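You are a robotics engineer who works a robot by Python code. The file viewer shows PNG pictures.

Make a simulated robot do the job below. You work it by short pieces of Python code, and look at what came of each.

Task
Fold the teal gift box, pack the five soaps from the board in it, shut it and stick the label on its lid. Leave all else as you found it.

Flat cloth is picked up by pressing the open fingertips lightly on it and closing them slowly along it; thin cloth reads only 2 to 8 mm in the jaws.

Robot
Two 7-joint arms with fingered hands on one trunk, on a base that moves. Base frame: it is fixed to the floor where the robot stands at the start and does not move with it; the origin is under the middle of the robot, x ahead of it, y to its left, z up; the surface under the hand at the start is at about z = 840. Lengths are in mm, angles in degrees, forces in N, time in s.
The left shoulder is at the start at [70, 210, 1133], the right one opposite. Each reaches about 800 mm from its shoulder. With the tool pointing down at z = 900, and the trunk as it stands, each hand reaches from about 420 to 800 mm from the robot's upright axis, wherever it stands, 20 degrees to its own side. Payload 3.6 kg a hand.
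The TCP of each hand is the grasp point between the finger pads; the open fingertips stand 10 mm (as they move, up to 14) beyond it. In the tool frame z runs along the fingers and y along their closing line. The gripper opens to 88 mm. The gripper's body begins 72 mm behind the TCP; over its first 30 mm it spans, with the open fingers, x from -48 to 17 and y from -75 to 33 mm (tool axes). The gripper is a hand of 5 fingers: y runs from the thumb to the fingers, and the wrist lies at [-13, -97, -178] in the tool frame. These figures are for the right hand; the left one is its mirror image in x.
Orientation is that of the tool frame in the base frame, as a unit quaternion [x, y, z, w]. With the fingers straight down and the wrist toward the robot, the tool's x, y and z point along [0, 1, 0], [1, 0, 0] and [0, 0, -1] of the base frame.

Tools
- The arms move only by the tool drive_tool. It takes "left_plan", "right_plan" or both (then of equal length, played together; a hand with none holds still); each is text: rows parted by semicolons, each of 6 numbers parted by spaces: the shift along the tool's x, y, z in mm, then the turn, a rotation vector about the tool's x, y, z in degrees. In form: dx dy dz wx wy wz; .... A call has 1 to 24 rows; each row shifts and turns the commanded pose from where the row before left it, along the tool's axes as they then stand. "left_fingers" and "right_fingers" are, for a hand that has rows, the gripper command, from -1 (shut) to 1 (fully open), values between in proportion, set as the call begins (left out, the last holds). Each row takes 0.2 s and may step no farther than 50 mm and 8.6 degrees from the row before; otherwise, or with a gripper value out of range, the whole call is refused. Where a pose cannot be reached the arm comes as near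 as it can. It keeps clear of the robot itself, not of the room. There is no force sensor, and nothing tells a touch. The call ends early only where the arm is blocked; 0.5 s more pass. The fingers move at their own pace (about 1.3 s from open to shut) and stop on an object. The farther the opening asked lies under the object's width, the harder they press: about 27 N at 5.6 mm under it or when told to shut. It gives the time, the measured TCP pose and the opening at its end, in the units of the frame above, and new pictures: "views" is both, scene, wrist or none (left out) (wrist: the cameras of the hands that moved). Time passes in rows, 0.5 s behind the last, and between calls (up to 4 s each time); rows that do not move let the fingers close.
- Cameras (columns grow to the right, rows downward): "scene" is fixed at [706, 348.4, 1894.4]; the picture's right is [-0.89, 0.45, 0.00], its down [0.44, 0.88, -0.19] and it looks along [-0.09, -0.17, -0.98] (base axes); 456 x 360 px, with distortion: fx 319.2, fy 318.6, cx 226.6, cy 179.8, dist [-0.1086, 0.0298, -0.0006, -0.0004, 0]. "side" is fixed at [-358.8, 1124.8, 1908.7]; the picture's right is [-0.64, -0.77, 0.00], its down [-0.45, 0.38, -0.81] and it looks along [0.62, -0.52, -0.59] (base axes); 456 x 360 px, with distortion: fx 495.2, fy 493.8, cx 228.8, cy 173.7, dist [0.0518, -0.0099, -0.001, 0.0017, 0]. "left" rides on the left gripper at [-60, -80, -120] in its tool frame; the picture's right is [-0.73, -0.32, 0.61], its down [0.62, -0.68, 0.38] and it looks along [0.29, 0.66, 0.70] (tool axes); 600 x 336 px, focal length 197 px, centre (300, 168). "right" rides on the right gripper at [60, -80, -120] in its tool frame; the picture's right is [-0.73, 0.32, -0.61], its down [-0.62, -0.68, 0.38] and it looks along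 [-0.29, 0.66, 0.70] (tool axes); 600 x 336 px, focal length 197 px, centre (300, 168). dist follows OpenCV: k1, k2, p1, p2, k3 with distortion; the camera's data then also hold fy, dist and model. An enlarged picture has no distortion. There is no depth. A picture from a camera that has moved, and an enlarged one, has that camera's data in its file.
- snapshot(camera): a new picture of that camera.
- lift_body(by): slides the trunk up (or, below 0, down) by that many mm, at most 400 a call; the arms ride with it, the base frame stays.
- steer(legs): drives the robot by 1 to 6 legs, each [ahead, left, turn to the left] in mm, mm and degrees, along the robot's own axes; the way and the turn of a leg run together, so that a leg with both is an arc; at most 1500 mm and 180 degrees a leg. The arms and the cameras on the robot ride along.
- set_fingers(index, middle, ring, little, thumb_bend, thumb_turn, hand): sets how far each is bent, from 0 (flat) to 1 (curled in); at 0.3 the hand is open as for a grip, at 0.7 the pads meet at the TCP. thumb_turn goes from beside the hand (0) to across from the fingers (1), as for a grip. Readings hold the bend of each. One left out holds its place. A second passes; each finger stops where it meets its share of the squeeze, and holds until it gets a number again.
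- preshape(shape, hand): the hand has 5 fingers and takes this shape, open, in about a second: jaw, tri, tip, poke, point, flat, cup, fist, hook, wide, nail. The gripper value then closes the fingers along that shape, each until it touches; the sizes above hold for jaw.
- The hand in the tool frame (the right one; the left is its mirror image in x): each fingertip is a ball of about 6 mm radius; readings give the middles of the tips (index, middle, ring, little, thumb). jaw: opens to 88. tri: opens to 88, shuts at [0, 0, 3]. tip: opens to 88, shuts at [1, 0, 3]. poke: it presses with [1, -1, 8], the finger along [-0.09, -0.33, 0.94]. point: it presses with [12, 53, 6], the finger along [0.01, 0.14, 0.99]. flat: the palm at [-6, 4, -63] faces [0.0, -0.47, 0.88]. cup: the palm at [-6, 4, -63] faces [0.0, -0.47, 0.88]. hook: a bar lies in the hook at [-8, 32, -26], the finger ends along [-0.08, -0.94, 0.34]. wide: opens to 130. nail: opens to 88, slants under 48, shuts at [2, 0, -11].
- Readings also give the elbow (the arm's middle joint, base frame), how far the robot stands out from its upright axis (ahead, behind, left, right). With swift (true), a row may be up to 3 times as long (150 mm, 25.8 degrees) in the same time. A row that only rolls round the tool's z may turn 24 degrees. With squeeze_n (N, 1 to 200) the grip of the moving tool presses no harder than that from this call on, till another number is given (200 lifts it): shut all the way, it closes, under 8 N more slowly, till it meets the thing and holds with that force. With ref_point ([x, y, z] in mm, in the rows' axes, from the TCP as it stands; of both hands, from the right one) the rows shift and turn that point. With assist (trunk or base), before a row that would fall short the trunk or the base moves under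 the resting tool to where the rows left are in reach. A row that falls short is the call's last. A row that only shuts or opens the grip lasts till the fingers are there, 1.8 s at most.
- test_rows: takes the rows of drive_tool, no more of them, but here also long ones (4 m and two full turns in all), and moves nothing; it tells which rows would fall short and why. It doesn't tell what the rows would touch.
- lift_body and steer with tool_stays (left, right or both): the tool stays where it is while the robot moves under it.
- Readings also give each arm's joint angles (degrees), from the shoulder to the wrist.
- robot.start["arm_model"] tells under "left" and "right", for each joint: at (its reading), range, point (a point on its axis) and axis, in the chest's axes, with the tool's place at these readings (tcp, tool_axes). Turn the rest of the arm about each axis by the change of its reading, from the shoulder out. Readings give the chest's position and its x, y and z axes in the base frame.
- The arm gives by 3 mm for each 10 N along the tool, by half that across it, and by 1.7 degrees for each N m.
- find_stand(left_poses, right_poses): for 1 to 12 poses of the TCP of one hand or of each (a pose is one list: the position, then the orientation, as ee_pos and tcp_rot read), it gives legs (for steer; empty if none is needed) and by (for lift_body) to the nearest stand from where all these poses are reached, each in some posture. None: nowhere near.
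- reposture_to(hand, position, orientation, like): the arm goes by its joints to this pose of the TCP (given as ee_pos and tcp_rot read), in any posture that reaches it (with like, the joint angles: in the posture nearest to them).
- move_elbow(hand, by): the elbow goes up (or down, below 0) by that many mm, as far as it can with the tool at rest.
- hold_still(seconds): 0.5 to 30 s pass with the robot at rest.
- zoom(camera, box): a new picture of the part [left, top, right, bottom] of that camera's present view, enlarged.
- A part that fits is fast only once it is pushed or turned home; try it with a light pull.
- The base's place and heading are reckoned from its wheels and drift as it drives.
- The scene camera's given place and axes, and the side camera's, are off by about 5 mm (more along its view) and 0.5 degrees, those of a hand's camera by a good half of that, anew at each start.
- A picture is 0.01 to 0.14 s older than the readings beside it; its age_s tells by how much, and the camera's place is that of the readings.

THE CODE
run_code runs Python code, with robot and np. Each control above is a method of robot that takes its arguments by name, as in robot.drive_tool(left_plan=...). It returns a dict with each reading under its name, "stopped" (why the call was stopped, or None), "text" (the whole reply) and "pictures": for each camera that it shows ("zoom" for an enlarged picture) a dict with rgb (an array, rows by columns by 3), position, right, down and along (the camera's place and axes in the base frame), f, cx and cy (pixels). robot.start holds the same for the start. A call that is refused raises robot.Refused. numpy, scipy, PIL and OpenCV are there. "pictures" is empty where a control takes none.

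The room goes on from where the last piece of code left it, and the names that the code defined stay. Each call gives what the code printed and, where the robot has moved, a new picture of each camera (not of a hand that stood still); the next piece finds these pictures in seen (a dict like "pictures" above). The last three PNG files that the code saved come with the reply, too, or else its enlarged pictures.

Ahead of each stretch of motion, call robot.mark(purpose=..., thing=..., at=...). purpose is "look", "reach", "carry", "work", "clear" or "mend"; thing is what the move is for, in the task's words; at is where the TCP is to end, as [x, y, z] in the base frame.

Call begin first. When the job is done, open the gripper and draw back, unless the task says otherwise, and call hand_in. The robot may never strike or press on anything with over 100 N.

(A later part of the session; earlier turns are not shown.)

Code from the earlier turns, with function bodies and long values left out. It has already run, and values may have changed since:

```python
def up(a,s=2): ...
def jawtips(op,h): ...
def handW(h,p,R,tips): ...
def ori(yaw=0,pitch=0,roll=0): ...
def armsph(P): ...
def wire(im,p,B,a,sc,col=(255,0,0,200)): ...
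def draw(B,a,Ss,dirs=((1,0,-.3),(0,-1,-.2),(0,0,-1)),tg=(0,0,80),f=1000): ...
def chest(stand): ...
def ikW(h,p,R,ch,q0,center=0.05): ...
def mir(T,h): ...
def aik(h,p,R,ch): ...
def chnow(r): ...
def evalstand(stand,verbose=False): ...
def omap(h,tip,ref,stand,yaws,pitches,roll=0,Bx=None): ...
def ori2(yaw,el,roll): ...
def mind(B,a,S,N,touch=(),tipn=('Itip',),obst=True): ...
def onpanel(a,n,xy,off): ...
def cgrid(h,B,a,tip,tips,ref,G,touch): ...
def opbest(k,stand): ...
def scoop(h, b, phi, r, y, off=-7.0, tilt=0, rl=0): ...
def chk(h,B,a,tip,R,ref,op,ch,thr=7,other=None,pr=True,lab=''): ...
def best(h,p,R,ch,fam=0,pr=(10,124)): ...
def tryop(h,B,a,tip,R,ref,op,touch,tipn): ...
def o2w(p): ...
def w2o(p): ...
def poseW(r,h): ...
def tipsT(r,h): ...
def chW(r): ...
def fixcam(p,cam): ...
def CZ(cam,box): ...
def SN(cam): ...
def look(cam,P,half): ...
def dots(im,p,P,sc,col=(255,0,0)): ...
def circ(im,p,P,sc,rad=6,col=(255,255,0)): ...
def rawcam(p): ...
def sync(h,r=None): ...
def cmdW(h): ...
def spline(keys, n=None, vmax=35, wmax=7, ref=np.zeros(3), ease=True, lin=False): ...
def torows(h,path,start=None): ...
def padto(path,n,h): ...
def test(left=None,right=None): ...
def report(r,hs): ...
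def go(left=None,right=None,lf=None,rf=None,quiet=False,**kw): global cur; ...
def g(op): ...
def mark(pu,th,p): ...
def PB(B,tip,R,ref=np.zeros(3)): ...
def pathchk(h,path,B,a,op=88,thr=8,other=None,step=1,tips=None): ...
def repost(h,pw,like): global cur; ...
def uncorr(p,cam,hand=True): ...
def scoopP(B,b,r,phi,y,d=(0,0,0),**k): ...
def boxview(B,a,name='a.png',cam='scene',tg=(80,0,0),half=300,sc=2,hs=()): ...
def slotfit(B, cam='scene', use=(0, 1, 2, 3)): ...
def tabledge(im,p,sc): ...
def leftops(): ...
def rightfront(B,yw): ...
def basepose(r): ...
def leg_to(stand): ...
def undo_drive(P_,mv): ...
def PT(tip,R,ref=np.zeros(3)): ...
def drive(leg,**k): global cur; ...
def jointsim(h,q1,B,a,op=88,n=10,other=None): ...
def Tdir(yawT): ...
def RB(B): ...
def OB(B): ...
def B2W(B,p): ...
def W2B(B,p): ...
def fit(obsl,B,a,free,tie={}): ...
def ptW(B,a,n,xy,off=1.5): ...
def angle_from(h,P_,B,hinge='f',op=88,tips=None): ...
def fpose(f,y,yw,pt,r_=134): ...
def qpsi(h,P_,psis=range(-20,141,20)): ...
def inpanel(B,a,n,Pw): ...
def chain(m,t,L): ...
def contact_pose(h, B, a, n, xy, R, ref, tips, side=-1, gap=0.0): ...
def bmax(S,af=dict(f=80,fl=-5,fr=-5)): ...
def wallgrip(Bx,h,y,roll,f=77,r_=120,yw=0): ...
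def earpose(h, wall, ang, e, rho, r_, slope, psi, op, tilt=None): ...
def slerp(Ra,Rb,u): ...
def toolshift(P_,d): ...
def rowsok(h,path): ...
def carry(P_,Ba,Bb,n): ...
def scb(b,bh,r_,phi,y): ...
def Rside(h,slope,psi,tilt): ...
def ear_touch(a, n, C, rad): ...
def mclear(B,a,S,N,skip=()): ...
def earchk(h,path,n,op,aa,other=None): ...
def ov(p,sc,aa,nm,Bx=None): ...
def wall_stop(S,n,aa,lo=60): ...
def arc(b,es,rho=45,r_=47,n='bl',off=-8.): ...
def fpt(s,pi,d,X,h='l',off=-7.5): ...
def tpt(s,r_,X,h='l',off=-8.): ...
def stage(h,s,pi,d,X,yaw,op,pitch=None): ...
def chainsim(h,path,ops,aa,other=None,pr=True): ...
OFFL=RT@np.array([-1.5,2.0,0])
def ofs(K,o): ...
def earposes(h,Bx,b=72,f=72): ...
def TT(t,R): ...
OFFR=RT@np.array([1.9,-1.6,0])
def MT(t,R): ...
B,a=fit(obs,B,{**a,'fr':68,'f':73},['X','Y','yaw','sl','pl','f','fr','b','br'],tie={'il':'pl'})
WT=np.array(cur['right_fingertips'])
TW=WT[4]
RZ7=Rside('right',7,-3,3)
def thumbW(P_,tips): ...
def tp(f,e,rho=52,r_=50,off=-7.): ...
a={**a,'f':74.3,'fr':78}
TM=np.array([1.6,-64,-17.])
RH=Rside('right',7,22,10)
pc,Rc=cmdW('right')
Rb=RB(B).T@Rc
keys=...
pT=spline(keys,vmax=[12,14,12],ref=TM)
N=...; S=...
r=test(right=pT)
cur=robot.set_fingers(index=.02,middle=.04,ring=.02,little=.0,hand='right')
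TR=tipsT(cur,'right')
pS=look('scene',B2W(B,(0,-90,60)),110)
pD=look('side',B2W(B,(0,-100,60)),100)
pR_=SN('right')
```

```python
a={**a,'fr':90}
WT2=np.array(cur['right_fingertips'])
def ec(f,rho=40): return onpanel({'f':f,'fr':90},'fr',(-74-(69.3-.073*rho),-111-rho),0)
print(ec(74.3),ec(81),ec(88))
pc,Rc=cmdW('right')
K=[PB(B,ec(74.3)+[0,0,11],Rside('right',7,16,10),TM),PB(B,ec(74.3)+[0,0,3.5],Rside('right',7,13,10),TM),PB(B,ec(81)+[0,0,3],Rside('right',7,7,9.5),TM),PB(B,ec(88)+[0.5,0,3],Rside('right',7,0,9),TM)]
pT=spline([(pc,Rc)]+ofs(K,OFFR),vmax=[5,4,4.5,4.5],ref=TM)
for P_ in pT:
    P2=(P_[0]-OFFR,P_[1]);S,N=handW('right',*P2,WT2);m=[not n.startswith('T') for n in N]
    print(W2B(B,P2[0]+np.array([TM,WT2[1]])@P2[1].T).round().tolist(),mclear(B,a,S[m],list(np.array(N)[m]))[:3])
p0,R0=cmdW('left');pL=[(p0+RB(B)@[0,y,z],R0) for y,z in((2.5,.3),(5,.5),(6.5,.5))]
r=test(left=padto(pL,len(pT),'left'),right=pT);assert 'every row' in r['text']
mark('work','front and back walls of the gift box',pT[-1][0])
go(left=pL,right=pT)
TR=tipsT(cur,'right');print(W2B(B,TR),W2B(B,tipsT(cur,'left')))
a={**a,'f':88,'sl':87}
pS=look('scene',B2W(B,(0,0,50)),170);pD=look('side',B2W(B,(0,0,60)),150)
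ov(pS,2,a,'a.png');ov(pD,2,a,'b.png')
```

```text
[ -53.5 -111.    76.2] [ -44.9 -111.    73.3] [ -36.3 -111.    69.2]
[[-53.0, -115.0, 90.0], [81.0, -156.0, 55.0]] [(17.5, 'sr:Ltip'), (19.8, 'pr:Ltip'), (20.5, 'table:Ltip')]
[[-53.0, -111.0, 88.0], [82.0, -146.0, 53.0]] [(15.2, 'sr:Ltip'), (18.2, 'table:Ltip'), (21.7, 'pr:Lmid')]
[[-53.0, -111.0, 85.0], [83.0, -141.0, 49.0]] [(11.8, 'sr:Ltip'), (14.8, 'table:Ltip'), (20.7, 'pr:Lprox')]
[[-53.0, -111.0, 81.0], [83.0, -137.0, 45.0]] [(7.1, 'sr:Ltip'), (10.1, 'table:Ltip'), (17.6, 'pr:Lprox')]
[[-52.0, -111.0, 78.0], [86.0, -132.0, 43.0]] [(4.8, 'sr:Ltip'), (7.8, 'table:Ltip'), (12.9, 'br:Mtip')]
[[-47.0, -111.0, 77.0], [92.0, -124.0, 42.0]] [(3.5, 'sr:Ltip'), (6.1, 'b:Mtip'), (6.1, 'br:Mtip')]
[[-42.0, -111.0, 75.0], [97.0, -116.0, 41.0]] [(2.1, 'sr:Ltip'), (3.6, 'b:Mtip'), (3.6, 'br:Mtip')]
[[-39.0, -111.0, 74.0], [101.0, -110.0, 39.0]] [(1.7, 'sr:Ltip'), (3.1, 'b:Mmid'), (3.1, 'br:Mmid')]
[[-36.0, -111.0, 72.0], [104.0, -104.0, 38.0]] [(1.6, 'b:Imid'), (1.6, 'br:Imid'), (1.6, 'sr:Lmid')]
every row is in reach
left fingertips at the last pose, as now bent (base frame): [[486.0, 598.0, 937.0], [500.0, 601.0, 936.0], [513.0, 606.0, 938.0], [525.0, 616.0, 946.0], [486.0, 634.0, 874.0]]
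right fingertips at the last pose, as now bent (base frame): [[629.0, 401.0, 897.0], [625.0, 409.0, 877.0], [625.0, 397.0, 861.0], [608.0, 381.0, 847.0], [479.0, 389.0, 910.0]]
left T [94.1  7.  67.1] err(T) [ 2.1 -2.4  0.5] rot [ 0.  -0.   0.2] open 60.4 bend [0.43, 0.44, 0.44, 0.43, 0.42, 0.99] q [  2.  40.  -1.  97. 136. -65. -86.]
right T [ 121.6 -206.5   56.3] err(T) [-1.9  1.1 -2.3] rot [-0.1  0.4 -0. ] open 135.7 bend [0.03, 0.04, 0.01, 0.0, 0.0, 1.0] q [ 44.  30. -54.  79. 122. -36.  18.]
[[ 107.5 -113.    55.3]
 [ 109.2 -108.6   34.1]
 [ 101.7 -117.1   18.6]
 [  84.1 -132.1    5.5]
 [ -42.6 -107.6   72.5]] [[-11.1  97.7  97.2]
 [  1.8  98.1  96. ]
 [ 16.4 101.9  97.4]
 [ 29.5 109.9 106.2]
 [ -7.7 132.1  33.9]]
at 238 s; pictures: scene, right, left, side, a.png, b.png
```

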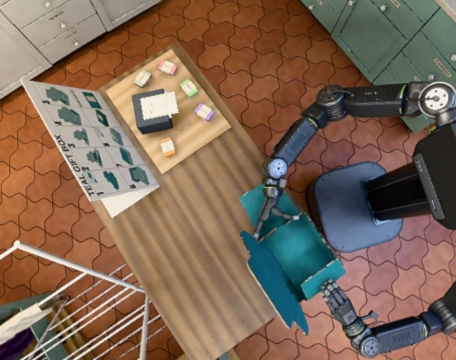

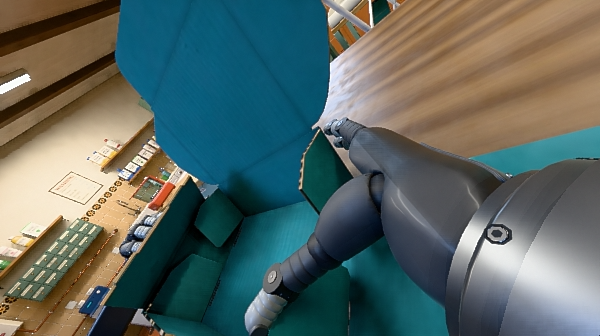

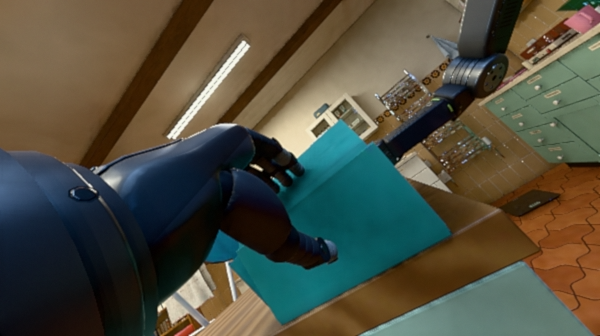

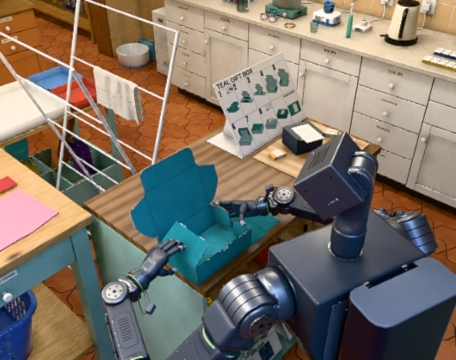

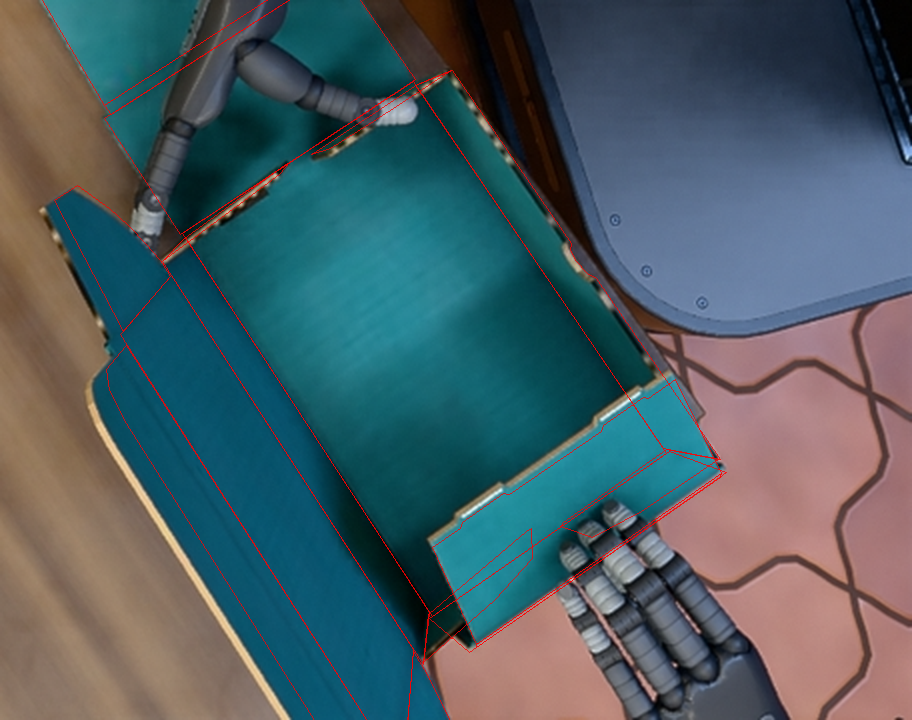

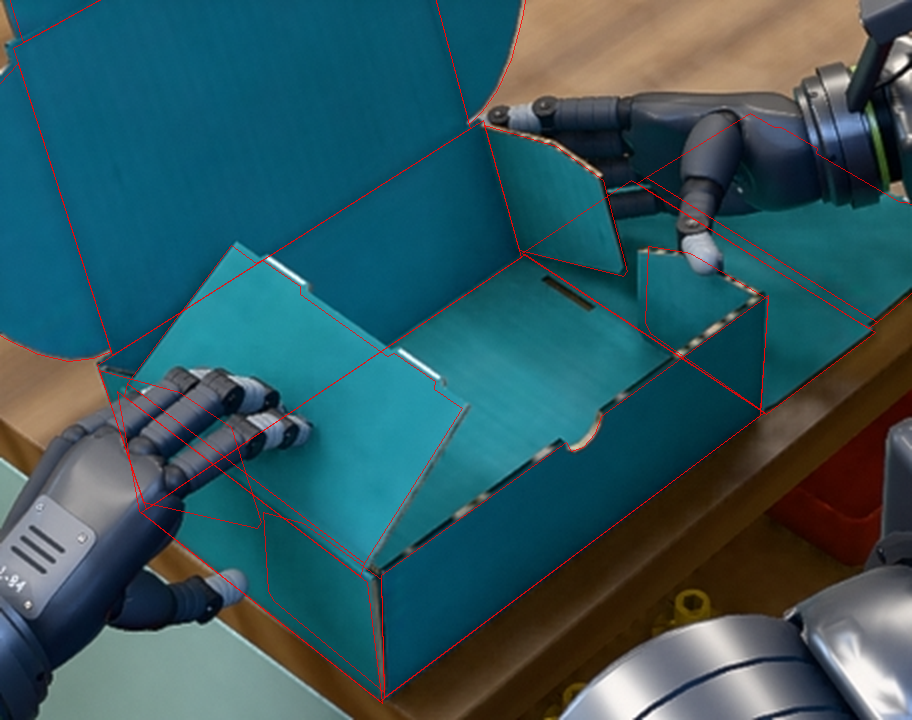

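```python
cur=robot.set_fingers(index=.22,middle=.16,ring=.08,hand='right')
TR=tipsT(cur,'right');print(W2B(B,TR),cur['right_bend'])
a={**a,'f':89,'b':87}
pS=look('scene',B2W(B,(0,0,50)),170);pD=look('side',B2W(B,(0,0,60)),150)
ov(pS,2,a,'a.png');ov(pD,2,a,'b.png');ov(SN('right'),2,a,'c.png')
```

```text
[[  83.7  -97.3   53.2]
 [  95.3 -100.3   37.6]
 [  97.1 -111.7   21. ]
 [  85.1 -133.8    6.4]
 [ -41.9 -108.9   72.7]] [0.25, 0.16, 0.08, 0.0, 0.0, 1.0]
at 239 s; pictures: scene, right, side, a.png, b.png, c.png
```

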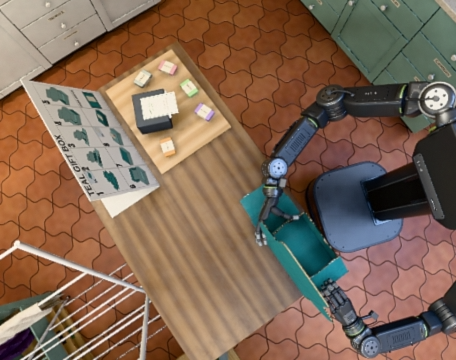

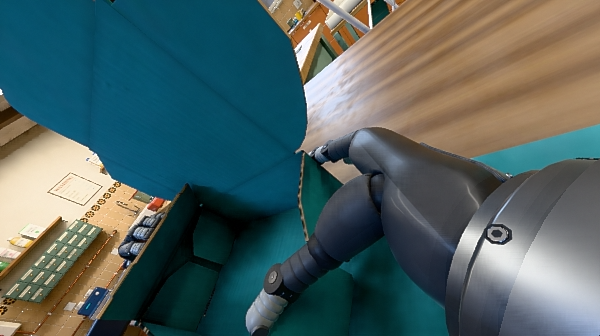

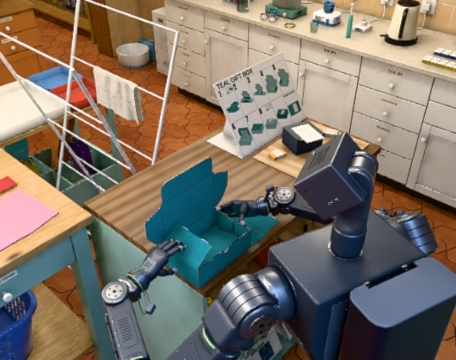

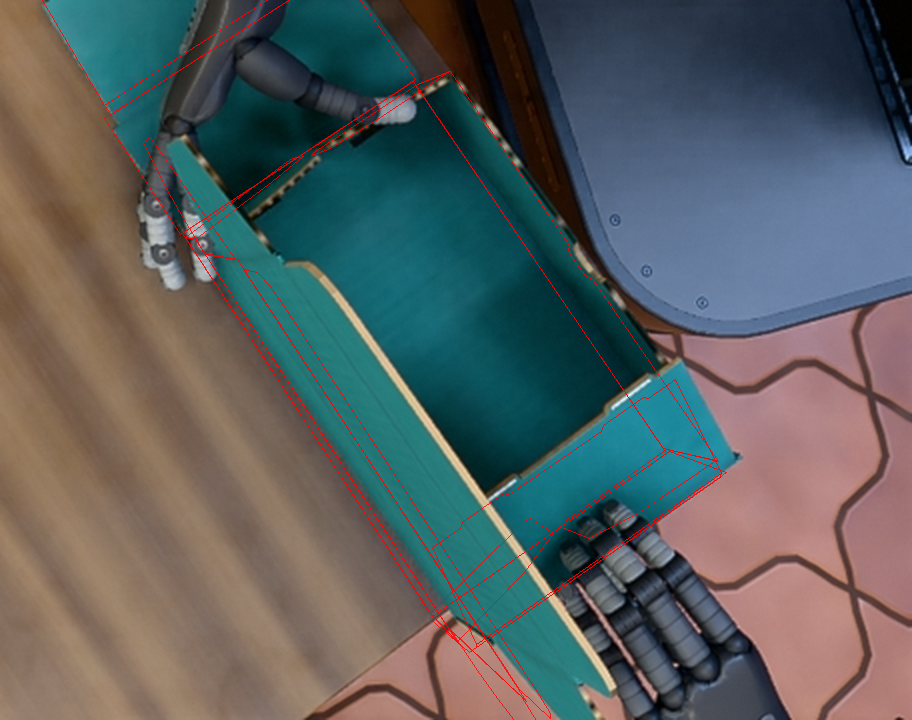

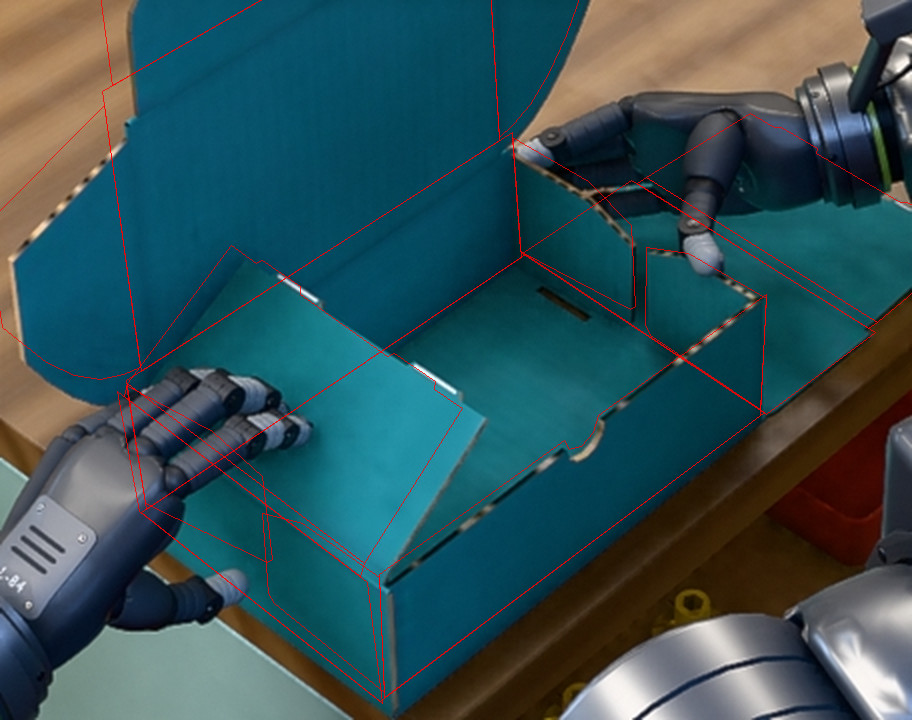

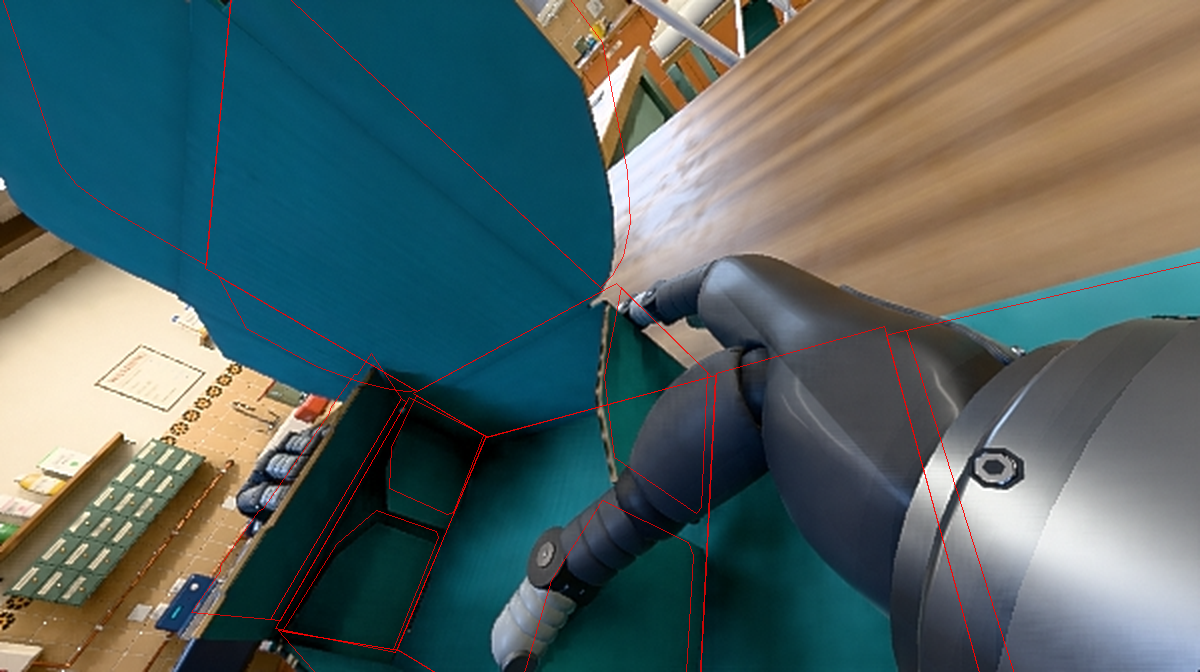

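```python
obs=[(pS,2,'il',(-68.5,261,-1.5),(682,360)),(pD,2,'il',(-68.5,261,-1.5),(486,419)),(pS,2,'sl',(-75.5,185.5,-1.5),(741,458)),(pD,2,'sl',(-75.5,185.5,-1.5),(384,590)),(pD,2,'sl',(-75.5,113.5,-1.5),(393,717)),
(pS,2,'f',(-145.5,-111,0),(449,79)),(pD,2,'f',(-145.5,-111,0),(759,299)),(pD,2,'b',(146,-111,0),(514,147)),(pD,2,'base',(39.3,-107.1),(563,303)),(pS,2,'base',(-39.3,-107.1),(369,136)),
(pD,2,'br',(127.5,-180.5,0),(633,240)),(pD,2,'l',(291,103,0),(131,121)),(pS,2,'sr',(75.5,-185.5),(115,126)),(pD,2,'sr',(-75.5,-185.5),(874,335))]
B,a=fit(obs,B,{**a,'b':91,'l':3},['X','Y','yaw','sl','pl','f','b','br','l'],tie={'il':'pl'})
print(W2B(B,tipsT(cur,'left')),W2B(B,tipsT(cur,'right')))
pS=look('scene',B2W(B,(0,60,50)),130);pD=look('side',B2W(B,(0,60,60)),120)
ov(pS,2,a,'a.png');ov(pD,2,a,'b.png');ov(CZ('right',[100,150,340,336]),1.8,a,'c.png')
```

```text
fit [  92.3 -106.5   -0.3] {'sl': 91.0, 'pl': 28.7, 'f': 92.7, 'b': 89.9, 'br': 86.3, 'l': 2.4} res [1.4 1.  1.  1.  1.5 0.8 1.7 1.1 0.8 4.8 0.8 1.8 1.9 0.9]
[[ -3.3  93.5  97.2]
 [ 10.2  92.6  96.9]
 [ 24.4  96.9  97.4]
 [ 37.7 104.5 106.2]
 [  1.1 127.9  33.9]] [[  86.5 -104.    53.2]
 [  98.  -107.3   37.6]
 [  99.5 -118.7   21. ]
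 [  86.9 -140.4    6.4]
 [ -39.4 -112.1   72.7]]
at 239 s; pictures: a.png, b.png, c.png
```

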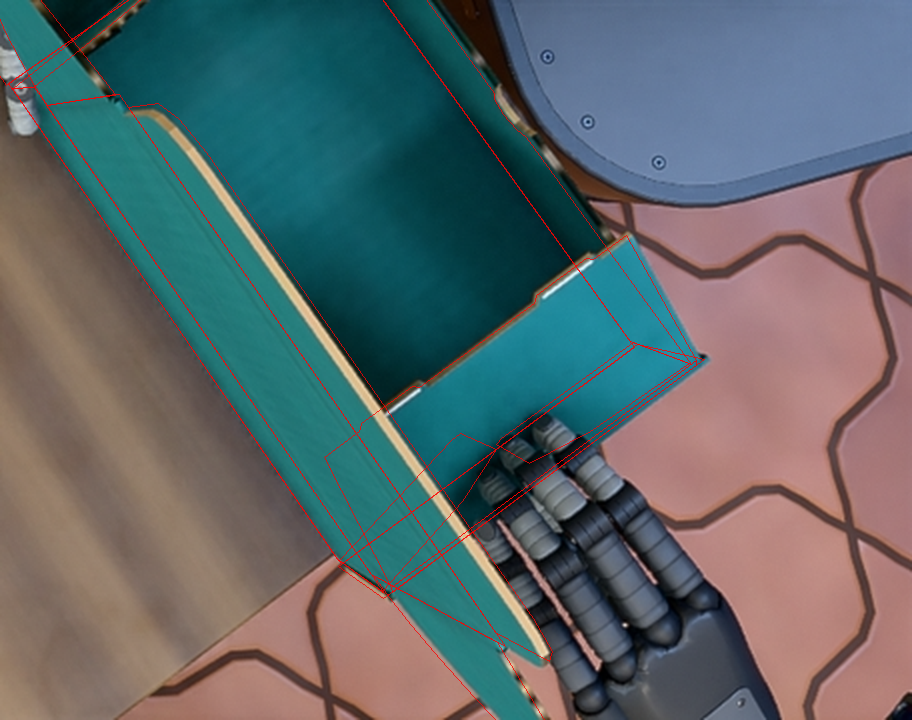

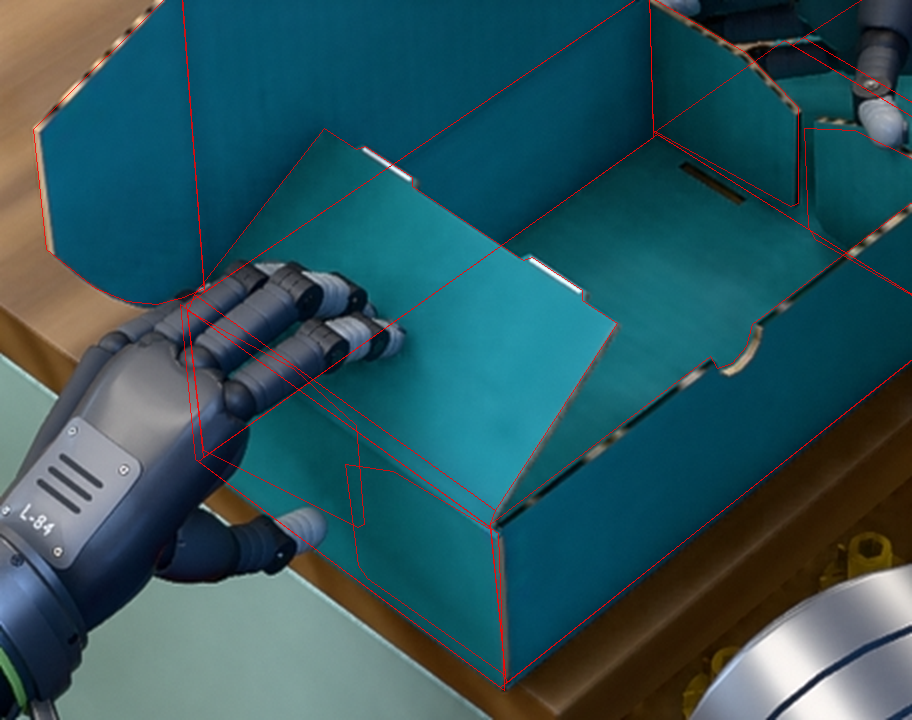

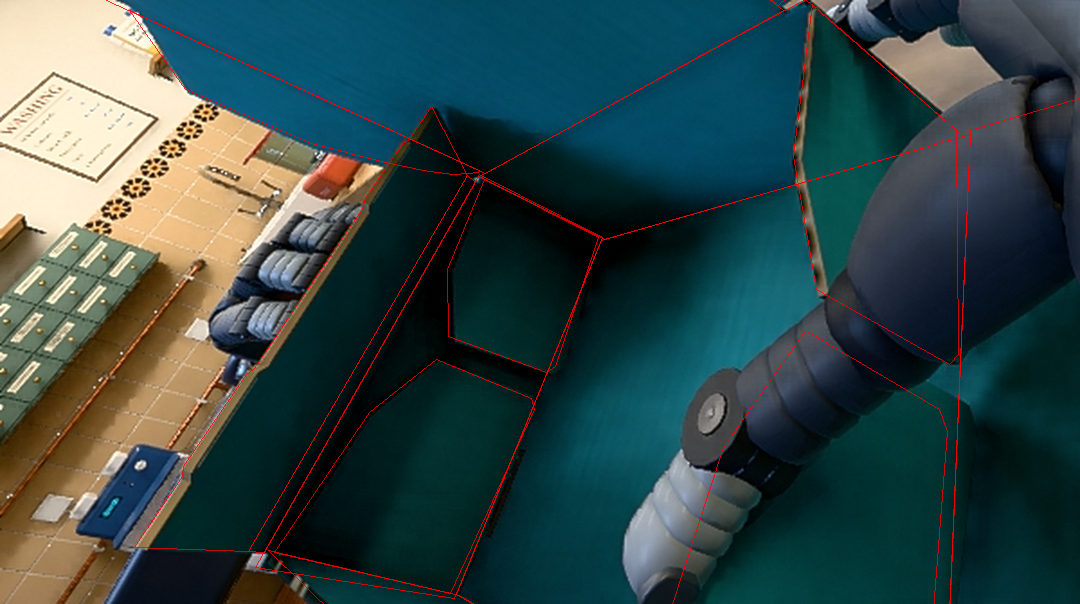

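```python
print(inpanel(B,a,'il',tipsT(cur,'left')[0]),inpanel(B,a,'il',tipsT(cur,'left')[1]))
pc,Rc=cmdW('right');pR=[(pc+[0,0,2.5],Rc)]
T44=jawtips(44,'left');K=[]
for s,pi,pt,d in [(91,82,50,24),(91.5,103,36,25),(91.5,125,22,26)]:
    f=fpt(s,pi,d,-4,off=-6.5);R=ori(-90,pt,0);K.append(PB(B,f,R,T44[0]));S,N=handW('left',*K[-1],T44)
    print(s,pi,f.round(),(f+R@(T44[4]-T44[0])).round(),mclear(B,{**a,'sl':s,'pl':pi/2,'il':pi/2},S,N)[:4])
pa=spline([cmdW('left')]+ofs(K,OFFL),vmax=6,wmax=6,ref=T44[0]);print(len(pa))
r=test(left=pa);assert 'every row' in r['text']
mark('work','left inner wall of the gift box',pa[-1][0])
go(right=pR,quiet=True)
go(left=pa[:4],lf=g(44))
print(W2B(B,tipsT(cur,'left')))
a={**a,'f':90,'pl':48,'il':48}
pS=look('scene',B2W(B,(0,60,50)),130);pD=look('side',B2W(B,(0,60,60)),120)
ov(pS,2,a,'a.png');ov(pD,2,a,'b.png');ov(CZ('right',[100,150,340,336]),1.8,a,'c.png')
```

```text
[ -3.3 214.7  -7.5] [ 10.2 215.3  -6.7]
91 82 [-4. 85. 87.] [  1. 122.  45.] [(-1.0, 'il:Mtip'), (0.3, 'sl:Ttip'), (2.6, 'fl:Ttip'), (14.6, 'bl:Ttip')]
91.5 103 [-4. 81. 77.] [  1. 127.  45.] [(-1.0, 'il:Itip'), (5.7, 'sl:Ttip'), (7.5, 'fl:Ttip'), (13.9, 'pl:Ltip')]
91.5 125 [-4. 81. 66.] [  1. 134.  45.] [(-1.0, 'il:Itip'), (12.4, 'pl:Ltip'), (12.7, 'sl:Ttip'), (13.0, 'bl:Rtip')]
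7
every row is in reach
left fingertips at the last pose, as now bent (base frame): [[489.0, 578.0, 909.0], [503.0, 580.0, 908.0], [516.0, 584.0, 912.0], [529.0, 588.0, 923.0], [485.0, 645.0, 882.0]]
left T [94.3 -3.1 64.7] err(T) [ 2.  -2.8  0.3] rot [-0.   0.2 -0. ] open 41.8 bend [0.5, 0.49, 0.51, 0.55, 0.53, 1.0] q [ 10.  53. -11. 106. 121. -56. -68.]
[[ -3.3  79.3  79.7]
 [ 10.7  78.9  81.4]
 [ 24.9  82.4  81.1]
 [ 36.8  90.2  88.2]
 [  2.  120.7  47.5]]
at 242 s; pictures: scene, right, left, side, a.png, b.png, c.png
```

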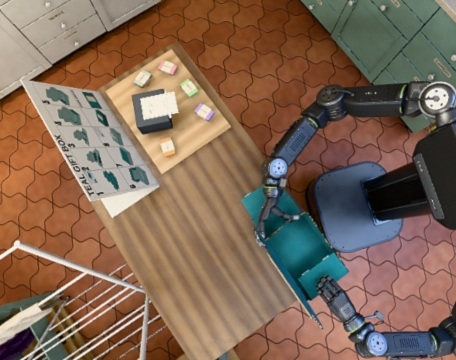

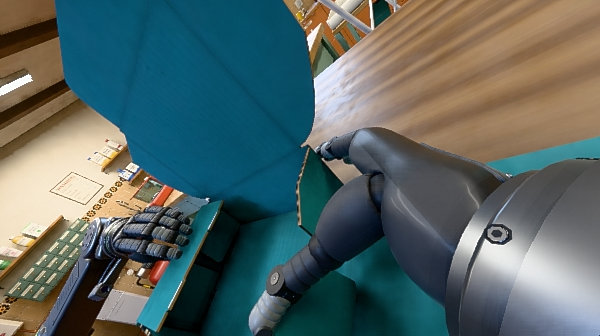

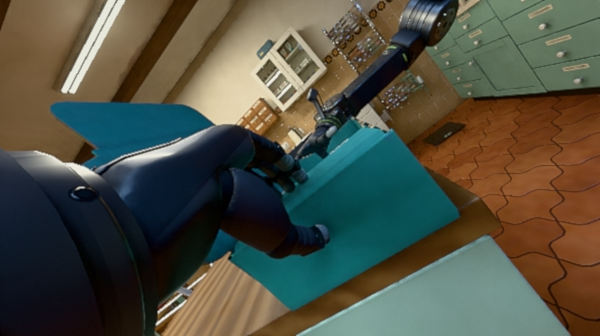

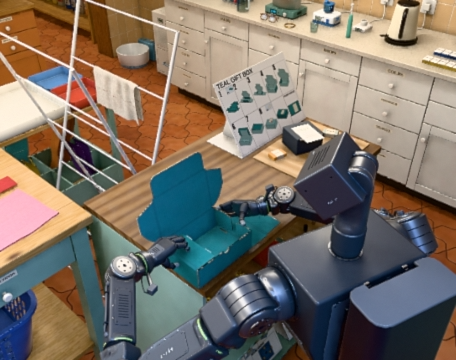

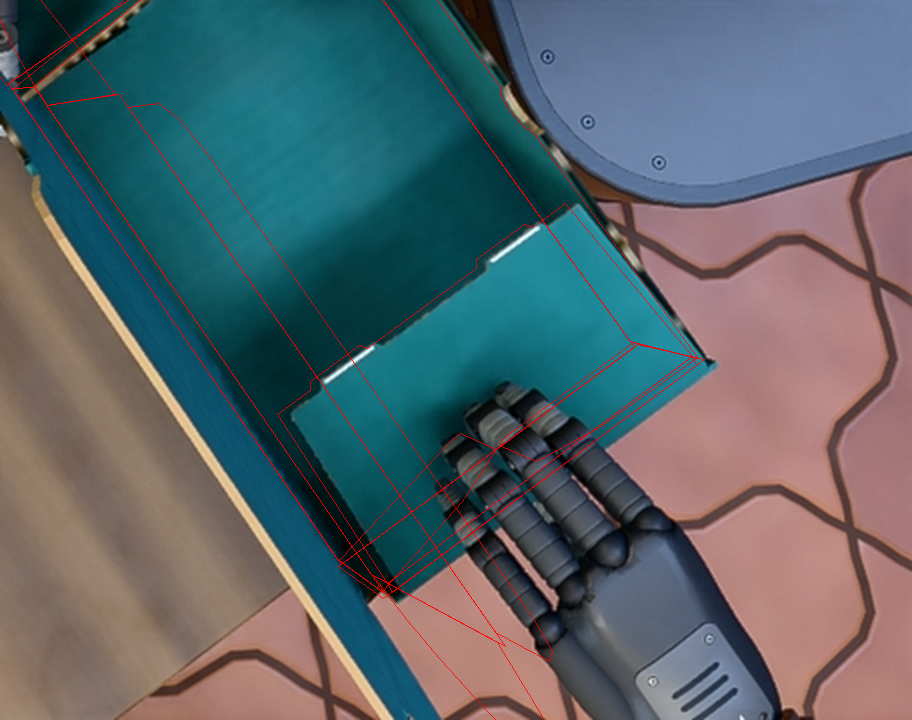

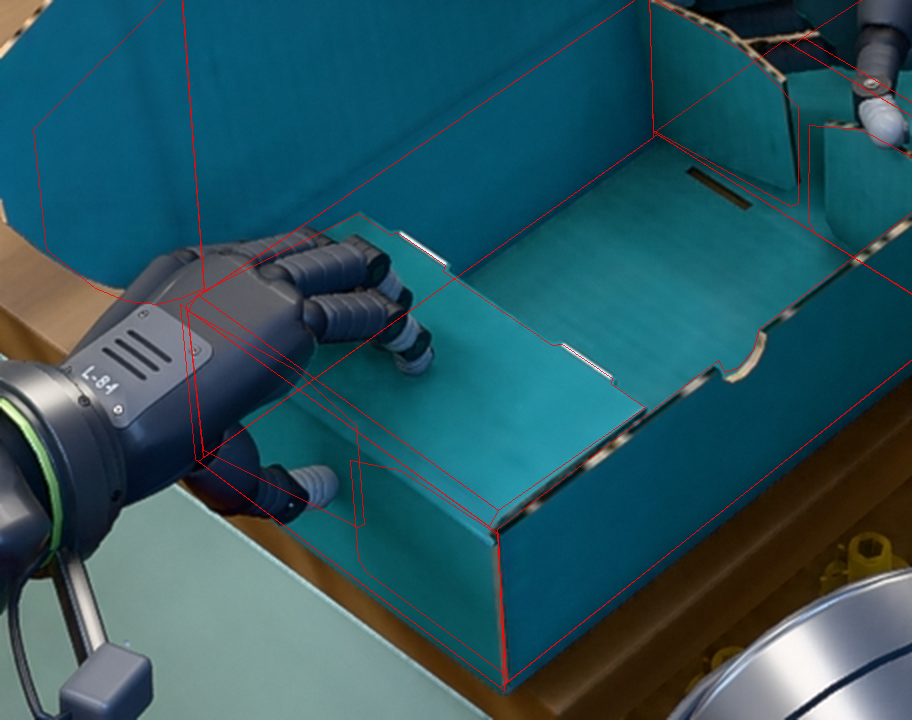

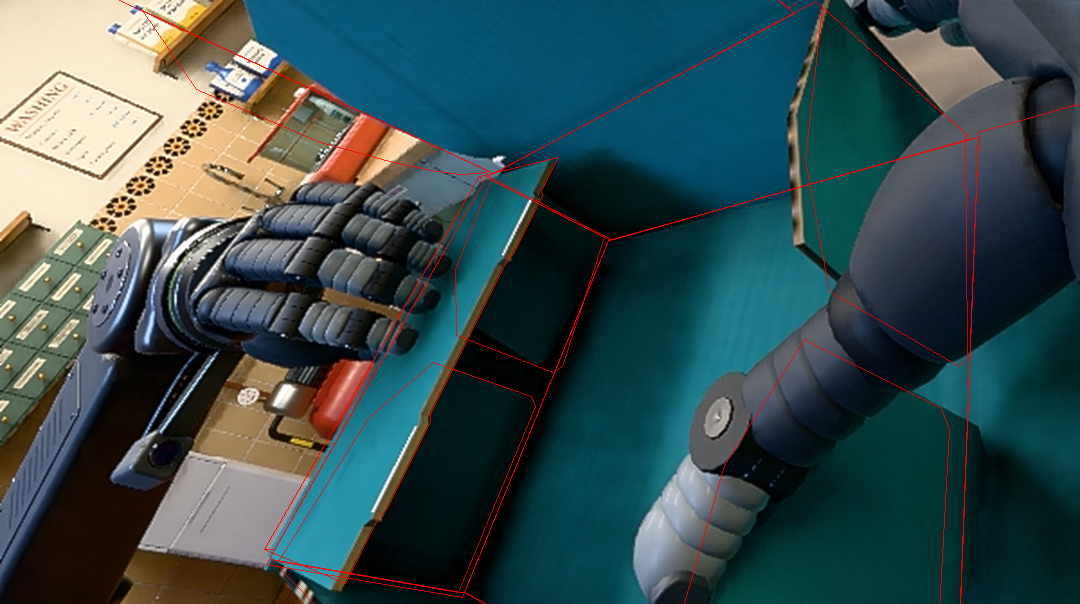

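```python
pR_=CZ('right',[100,150,340,336])
obs=[(pS,2,'il',(-68.5,261,-1.5),(579,205)),(pS,2,'il',(68.5,261,-1.5),(291,421)),(pD,2,'il',(-68.5,261,-1.5),(646,406)),(pD,2,'il',(68.5,261,-1.5),(360,212)),(pS,2,'sl',(-75.5,185.5,-1.5),(717,367)),(pS,2,'sl',(75.5,185.5,-1.5),(399,602)),(pD,2,'sl',(-75.5,185.5,-1.5),(495,545)),(pD,2,'sl',(-75.5,113.5,-1.5),(505,693)),
(pS,2,'f',(-135,0,0),(519,116)),(pD,2,'f',(-135,0,0),(749,370)),(pS,2,'b',(146,-111,0),(21,98)),(pD,2,'base',(39.3,-107.1),(719,188)),(pD,2,'br',(127.5,-180.5,0),(787,80)),(pR_,1.8,'br',(81,-180.5,0),(797,243))]
B,a=fit(obs,B,{**a,'b':84},['X','Y','yaw','sl','pl','f','b','br'],tie={'il':'pl'})
a['l']=1
print(W2B(B,tipsT(cur,'left')),W2B(B,tipsT(cur,'right')))
ov(pS,2,a,'a.png');ov(pR_,1.8,a,'c.png')
```

```text
fit [  87.9 -105.7   -1. ] {'sl': 89.3, 'pl': 47.5, 'f': 91.5, 'b': 72.6, 'br': 96.3} res [ 1.6  2.5  0.9  0.6  0.8  1.2  1.1  2.4  2.4  2.8  9.4  2.2 15.1 26.9]
[[  0.1  78.5  79.7]
 [ 14.1  78.3  81.4]
 [ 28.3  82.   81.1]
 [ 40.   89.9  88.2]
 [  4.9 120.   47.5]] [[  93.  -102.3   55. ]
 [ 103.2 -106.    40.5]
 [ 104.9 -117.3   23.9]
 [  92.6 -139.2    9.2]
 [ -34.7 -112.9   73.7]]
at 242 s; pictures: a.png, c.png
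```

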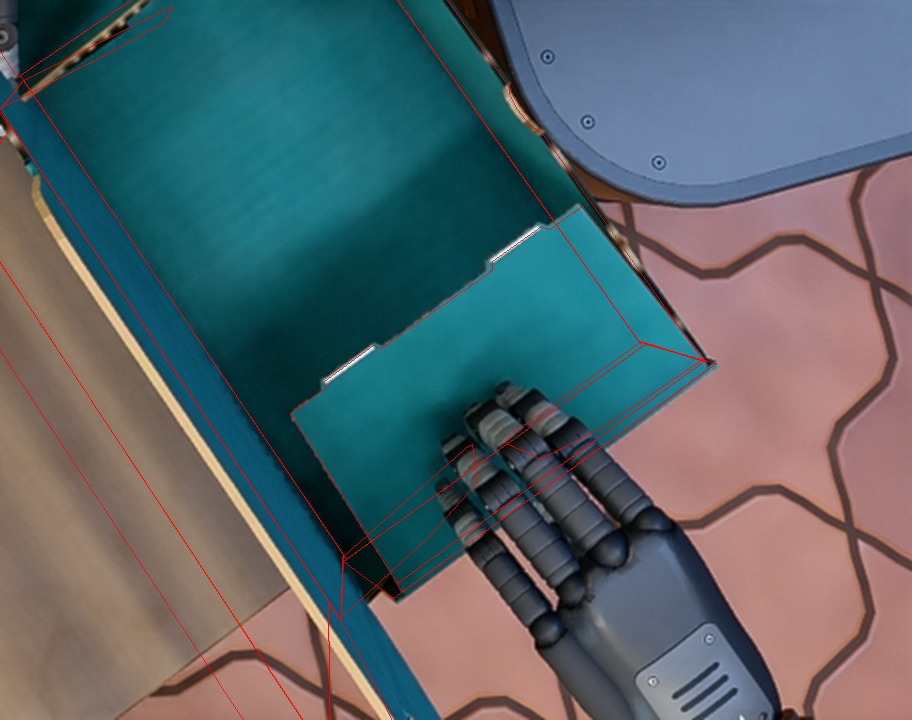

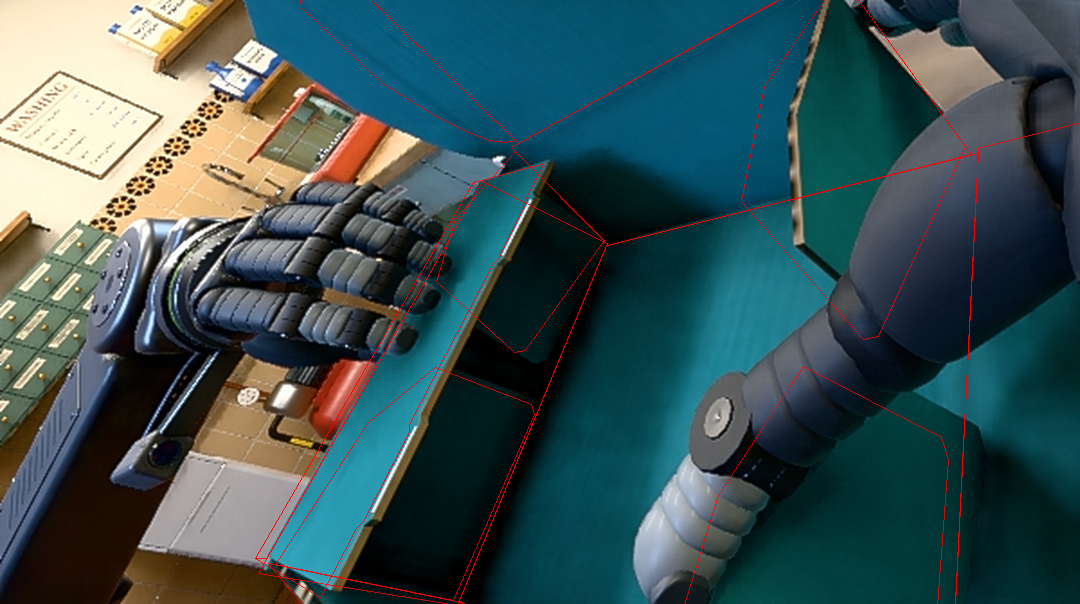

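```python
obs[-1]=(pR_,1.8,'br',(127.5,-180.5,0),(797,243))
B,a=fit(obs,B,{**a,'b':84,'br':87},['X','Y','yaw','sl','pl','f','b','br'],tie={'il':'pl'})
print(W2B(B,tipsT(cur,'left')),W2B(B,tipsT(cur,'right')))
ov(pS,2,a,'a.png');ov(pR_,1.8,a,'c.png')
```

```text
fit [  89.2 -105.7   -0.4] {'sl': 89.3, 'pl': 47.7, 'f': 90.4, 'b': 81.3, 'br': 86.2} res [0.5 1.5 0.3 0.8 0.6 1.1 0.4 1.9 3.1 2.2 0.9 0.1 0.3 0.8]
[[ -0.4  78.6  79.7]
 [ 13.6  78.2  81.4]
 [ 27.8  81.8  81.1]
 [ 39.6  89.6  88.2]
 [  4.8 120.   47.5]] [[  90.7 -103.2   55. ]
 [ 100.8 -106.9   40.5]
 [ 102.4 -118.3   23.9]
 [  89.9 -140.     9.2]
 [ -37.1 -112.4   73.7]]
at 242 s; pictures: a.png, c.png
```

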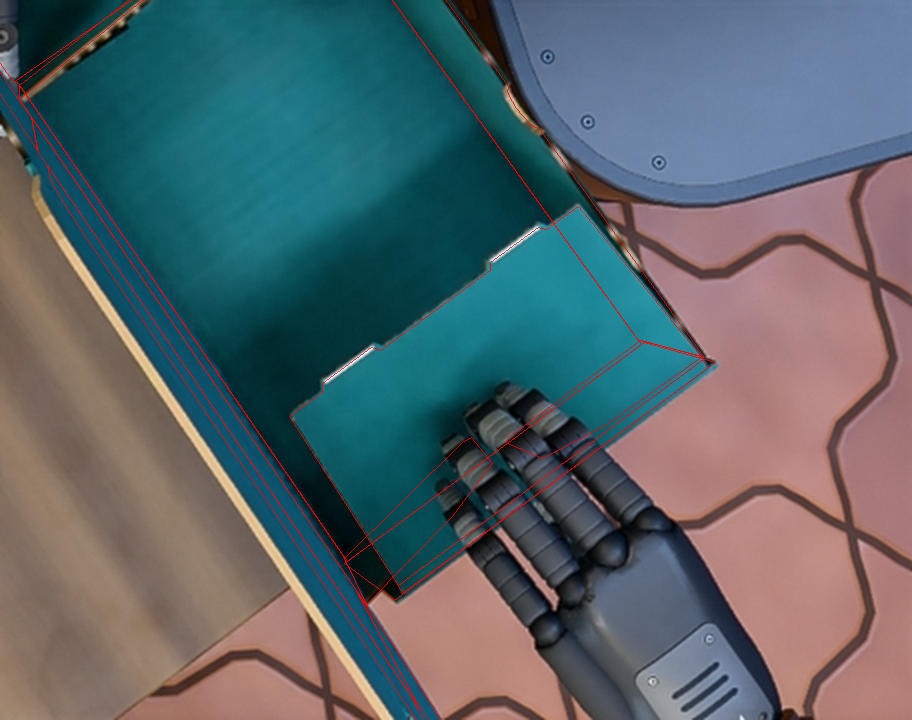

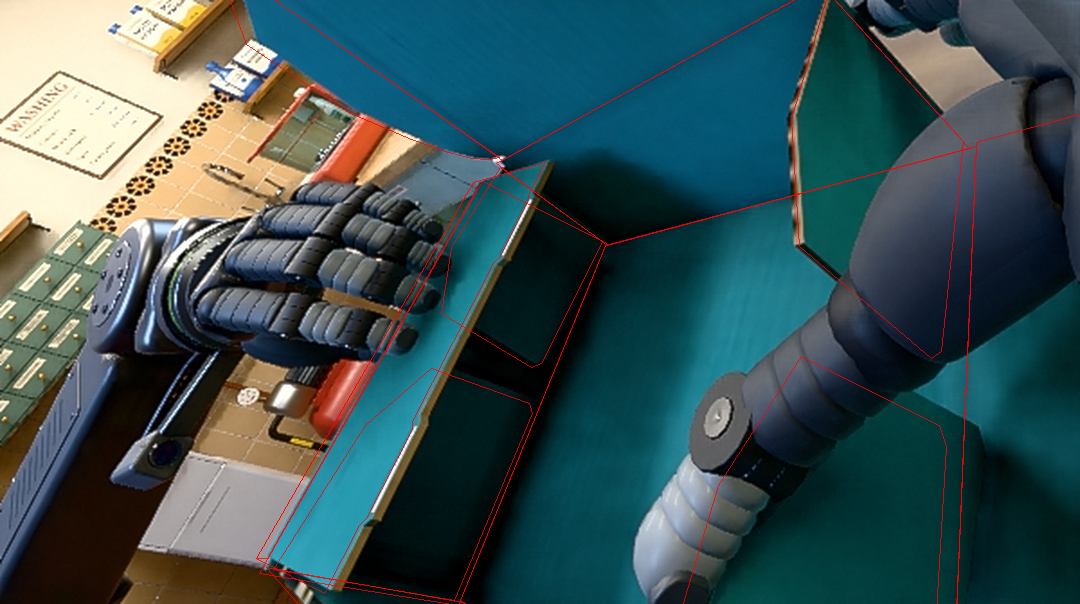

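```python
cur=robot.set_fingers(index=.28,hand='right')
print(W2B(B,tipsT(cur,'right')),cur['right_bend'])
a={**a,'b':88}
pS=look('scene',B2W(B,(0,20,50)),150);pR_=CZ('right',[100,150,340,336])
ov(pS,2,a,'a.png');ov(pR_,1.8,a,'c.png')
```

```text
[[  83.1  -99.8   59. ]
 [ 101.2 -107.    40.4]
 [ 102.8 -118.3   23.8]
 [  90.2 -140.1    9.1]
 [ -36.7 -112.7   73.9]] [0.32, 0.16, 0.08, 0.0, 0.0, 1.0]
at 243 s; pictures: scene, right, side, a.png, c.png
```

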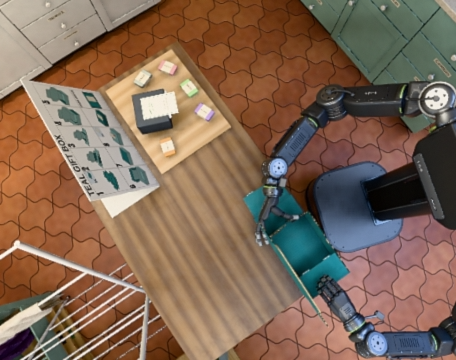

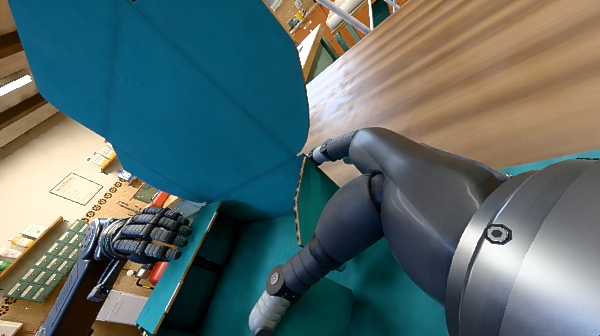

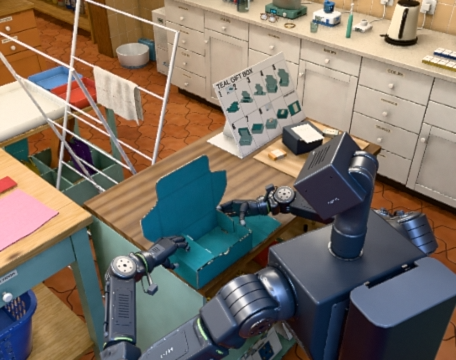

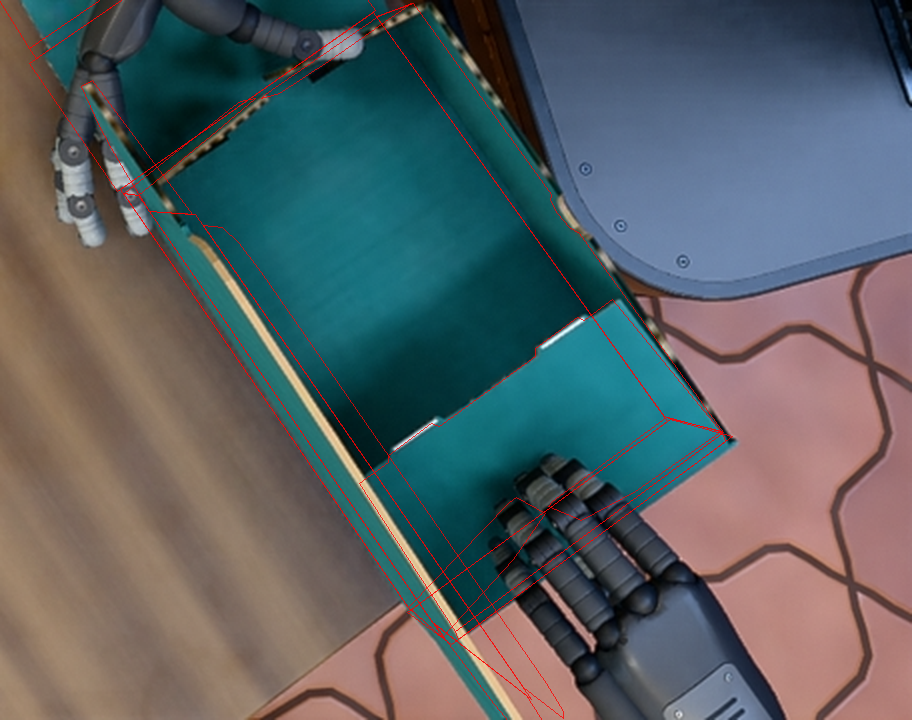

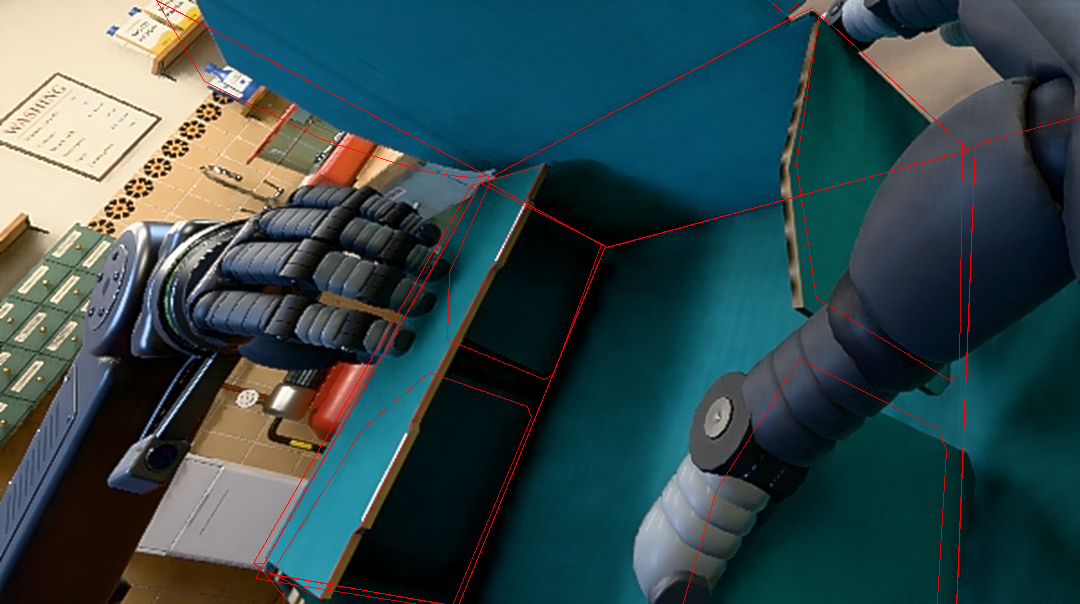

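```python
print(W2B(B,cmdW('left')[0]),W2B(B,poseW(cur,'left')[0]))
K=[PB(B,(3,99.8,57),ori(-90,33,0)),PB(B,(3,101.5,51),ori(-90,24,0))]
pa=spline([cmdW('left')]+ofs(K,OFFL),n=3)
go(left=pa,lf=g(30))
print(W2B(B,tipsT(cur,'left')))
a={**a,'b':87,'pl':68,'il':68,'sl':90}
pS=look('scene',B2W(B,(0,20,50)),150);pR_=CZ('right',[100,150,340,336]);pD=look('side',B2W(B,(0,60,60)),120)
ov(pS,2,a,'a.png');ov(pD,2,a,'b.png');ov(pR_,1.8,a,'c.png')
```

```text
[  2.3 105.5  64.4] [  3.8 102.8  65.1]
left T [93.8 -2.4 53.1] err(T) [ 2.3 -0.1  2.1] rot [0.2 0.  0.3] open 34.0 bend [0.57, 0.54, 0.54, 0.59, 0.56, 1.0] q [ 20.  58. -22. 109. 107. -56. -53.]
[[ -1.4  83.1  58.5]
 [ 13.   80.7  60.2]
 [ 27.2  81.6  63.2]
 [ 39.2  89.8  70.4]
 [  3.7 120.4  42.9]]
at 244 s; pictures: scene, left, side, a.png, b.png, c.png
```

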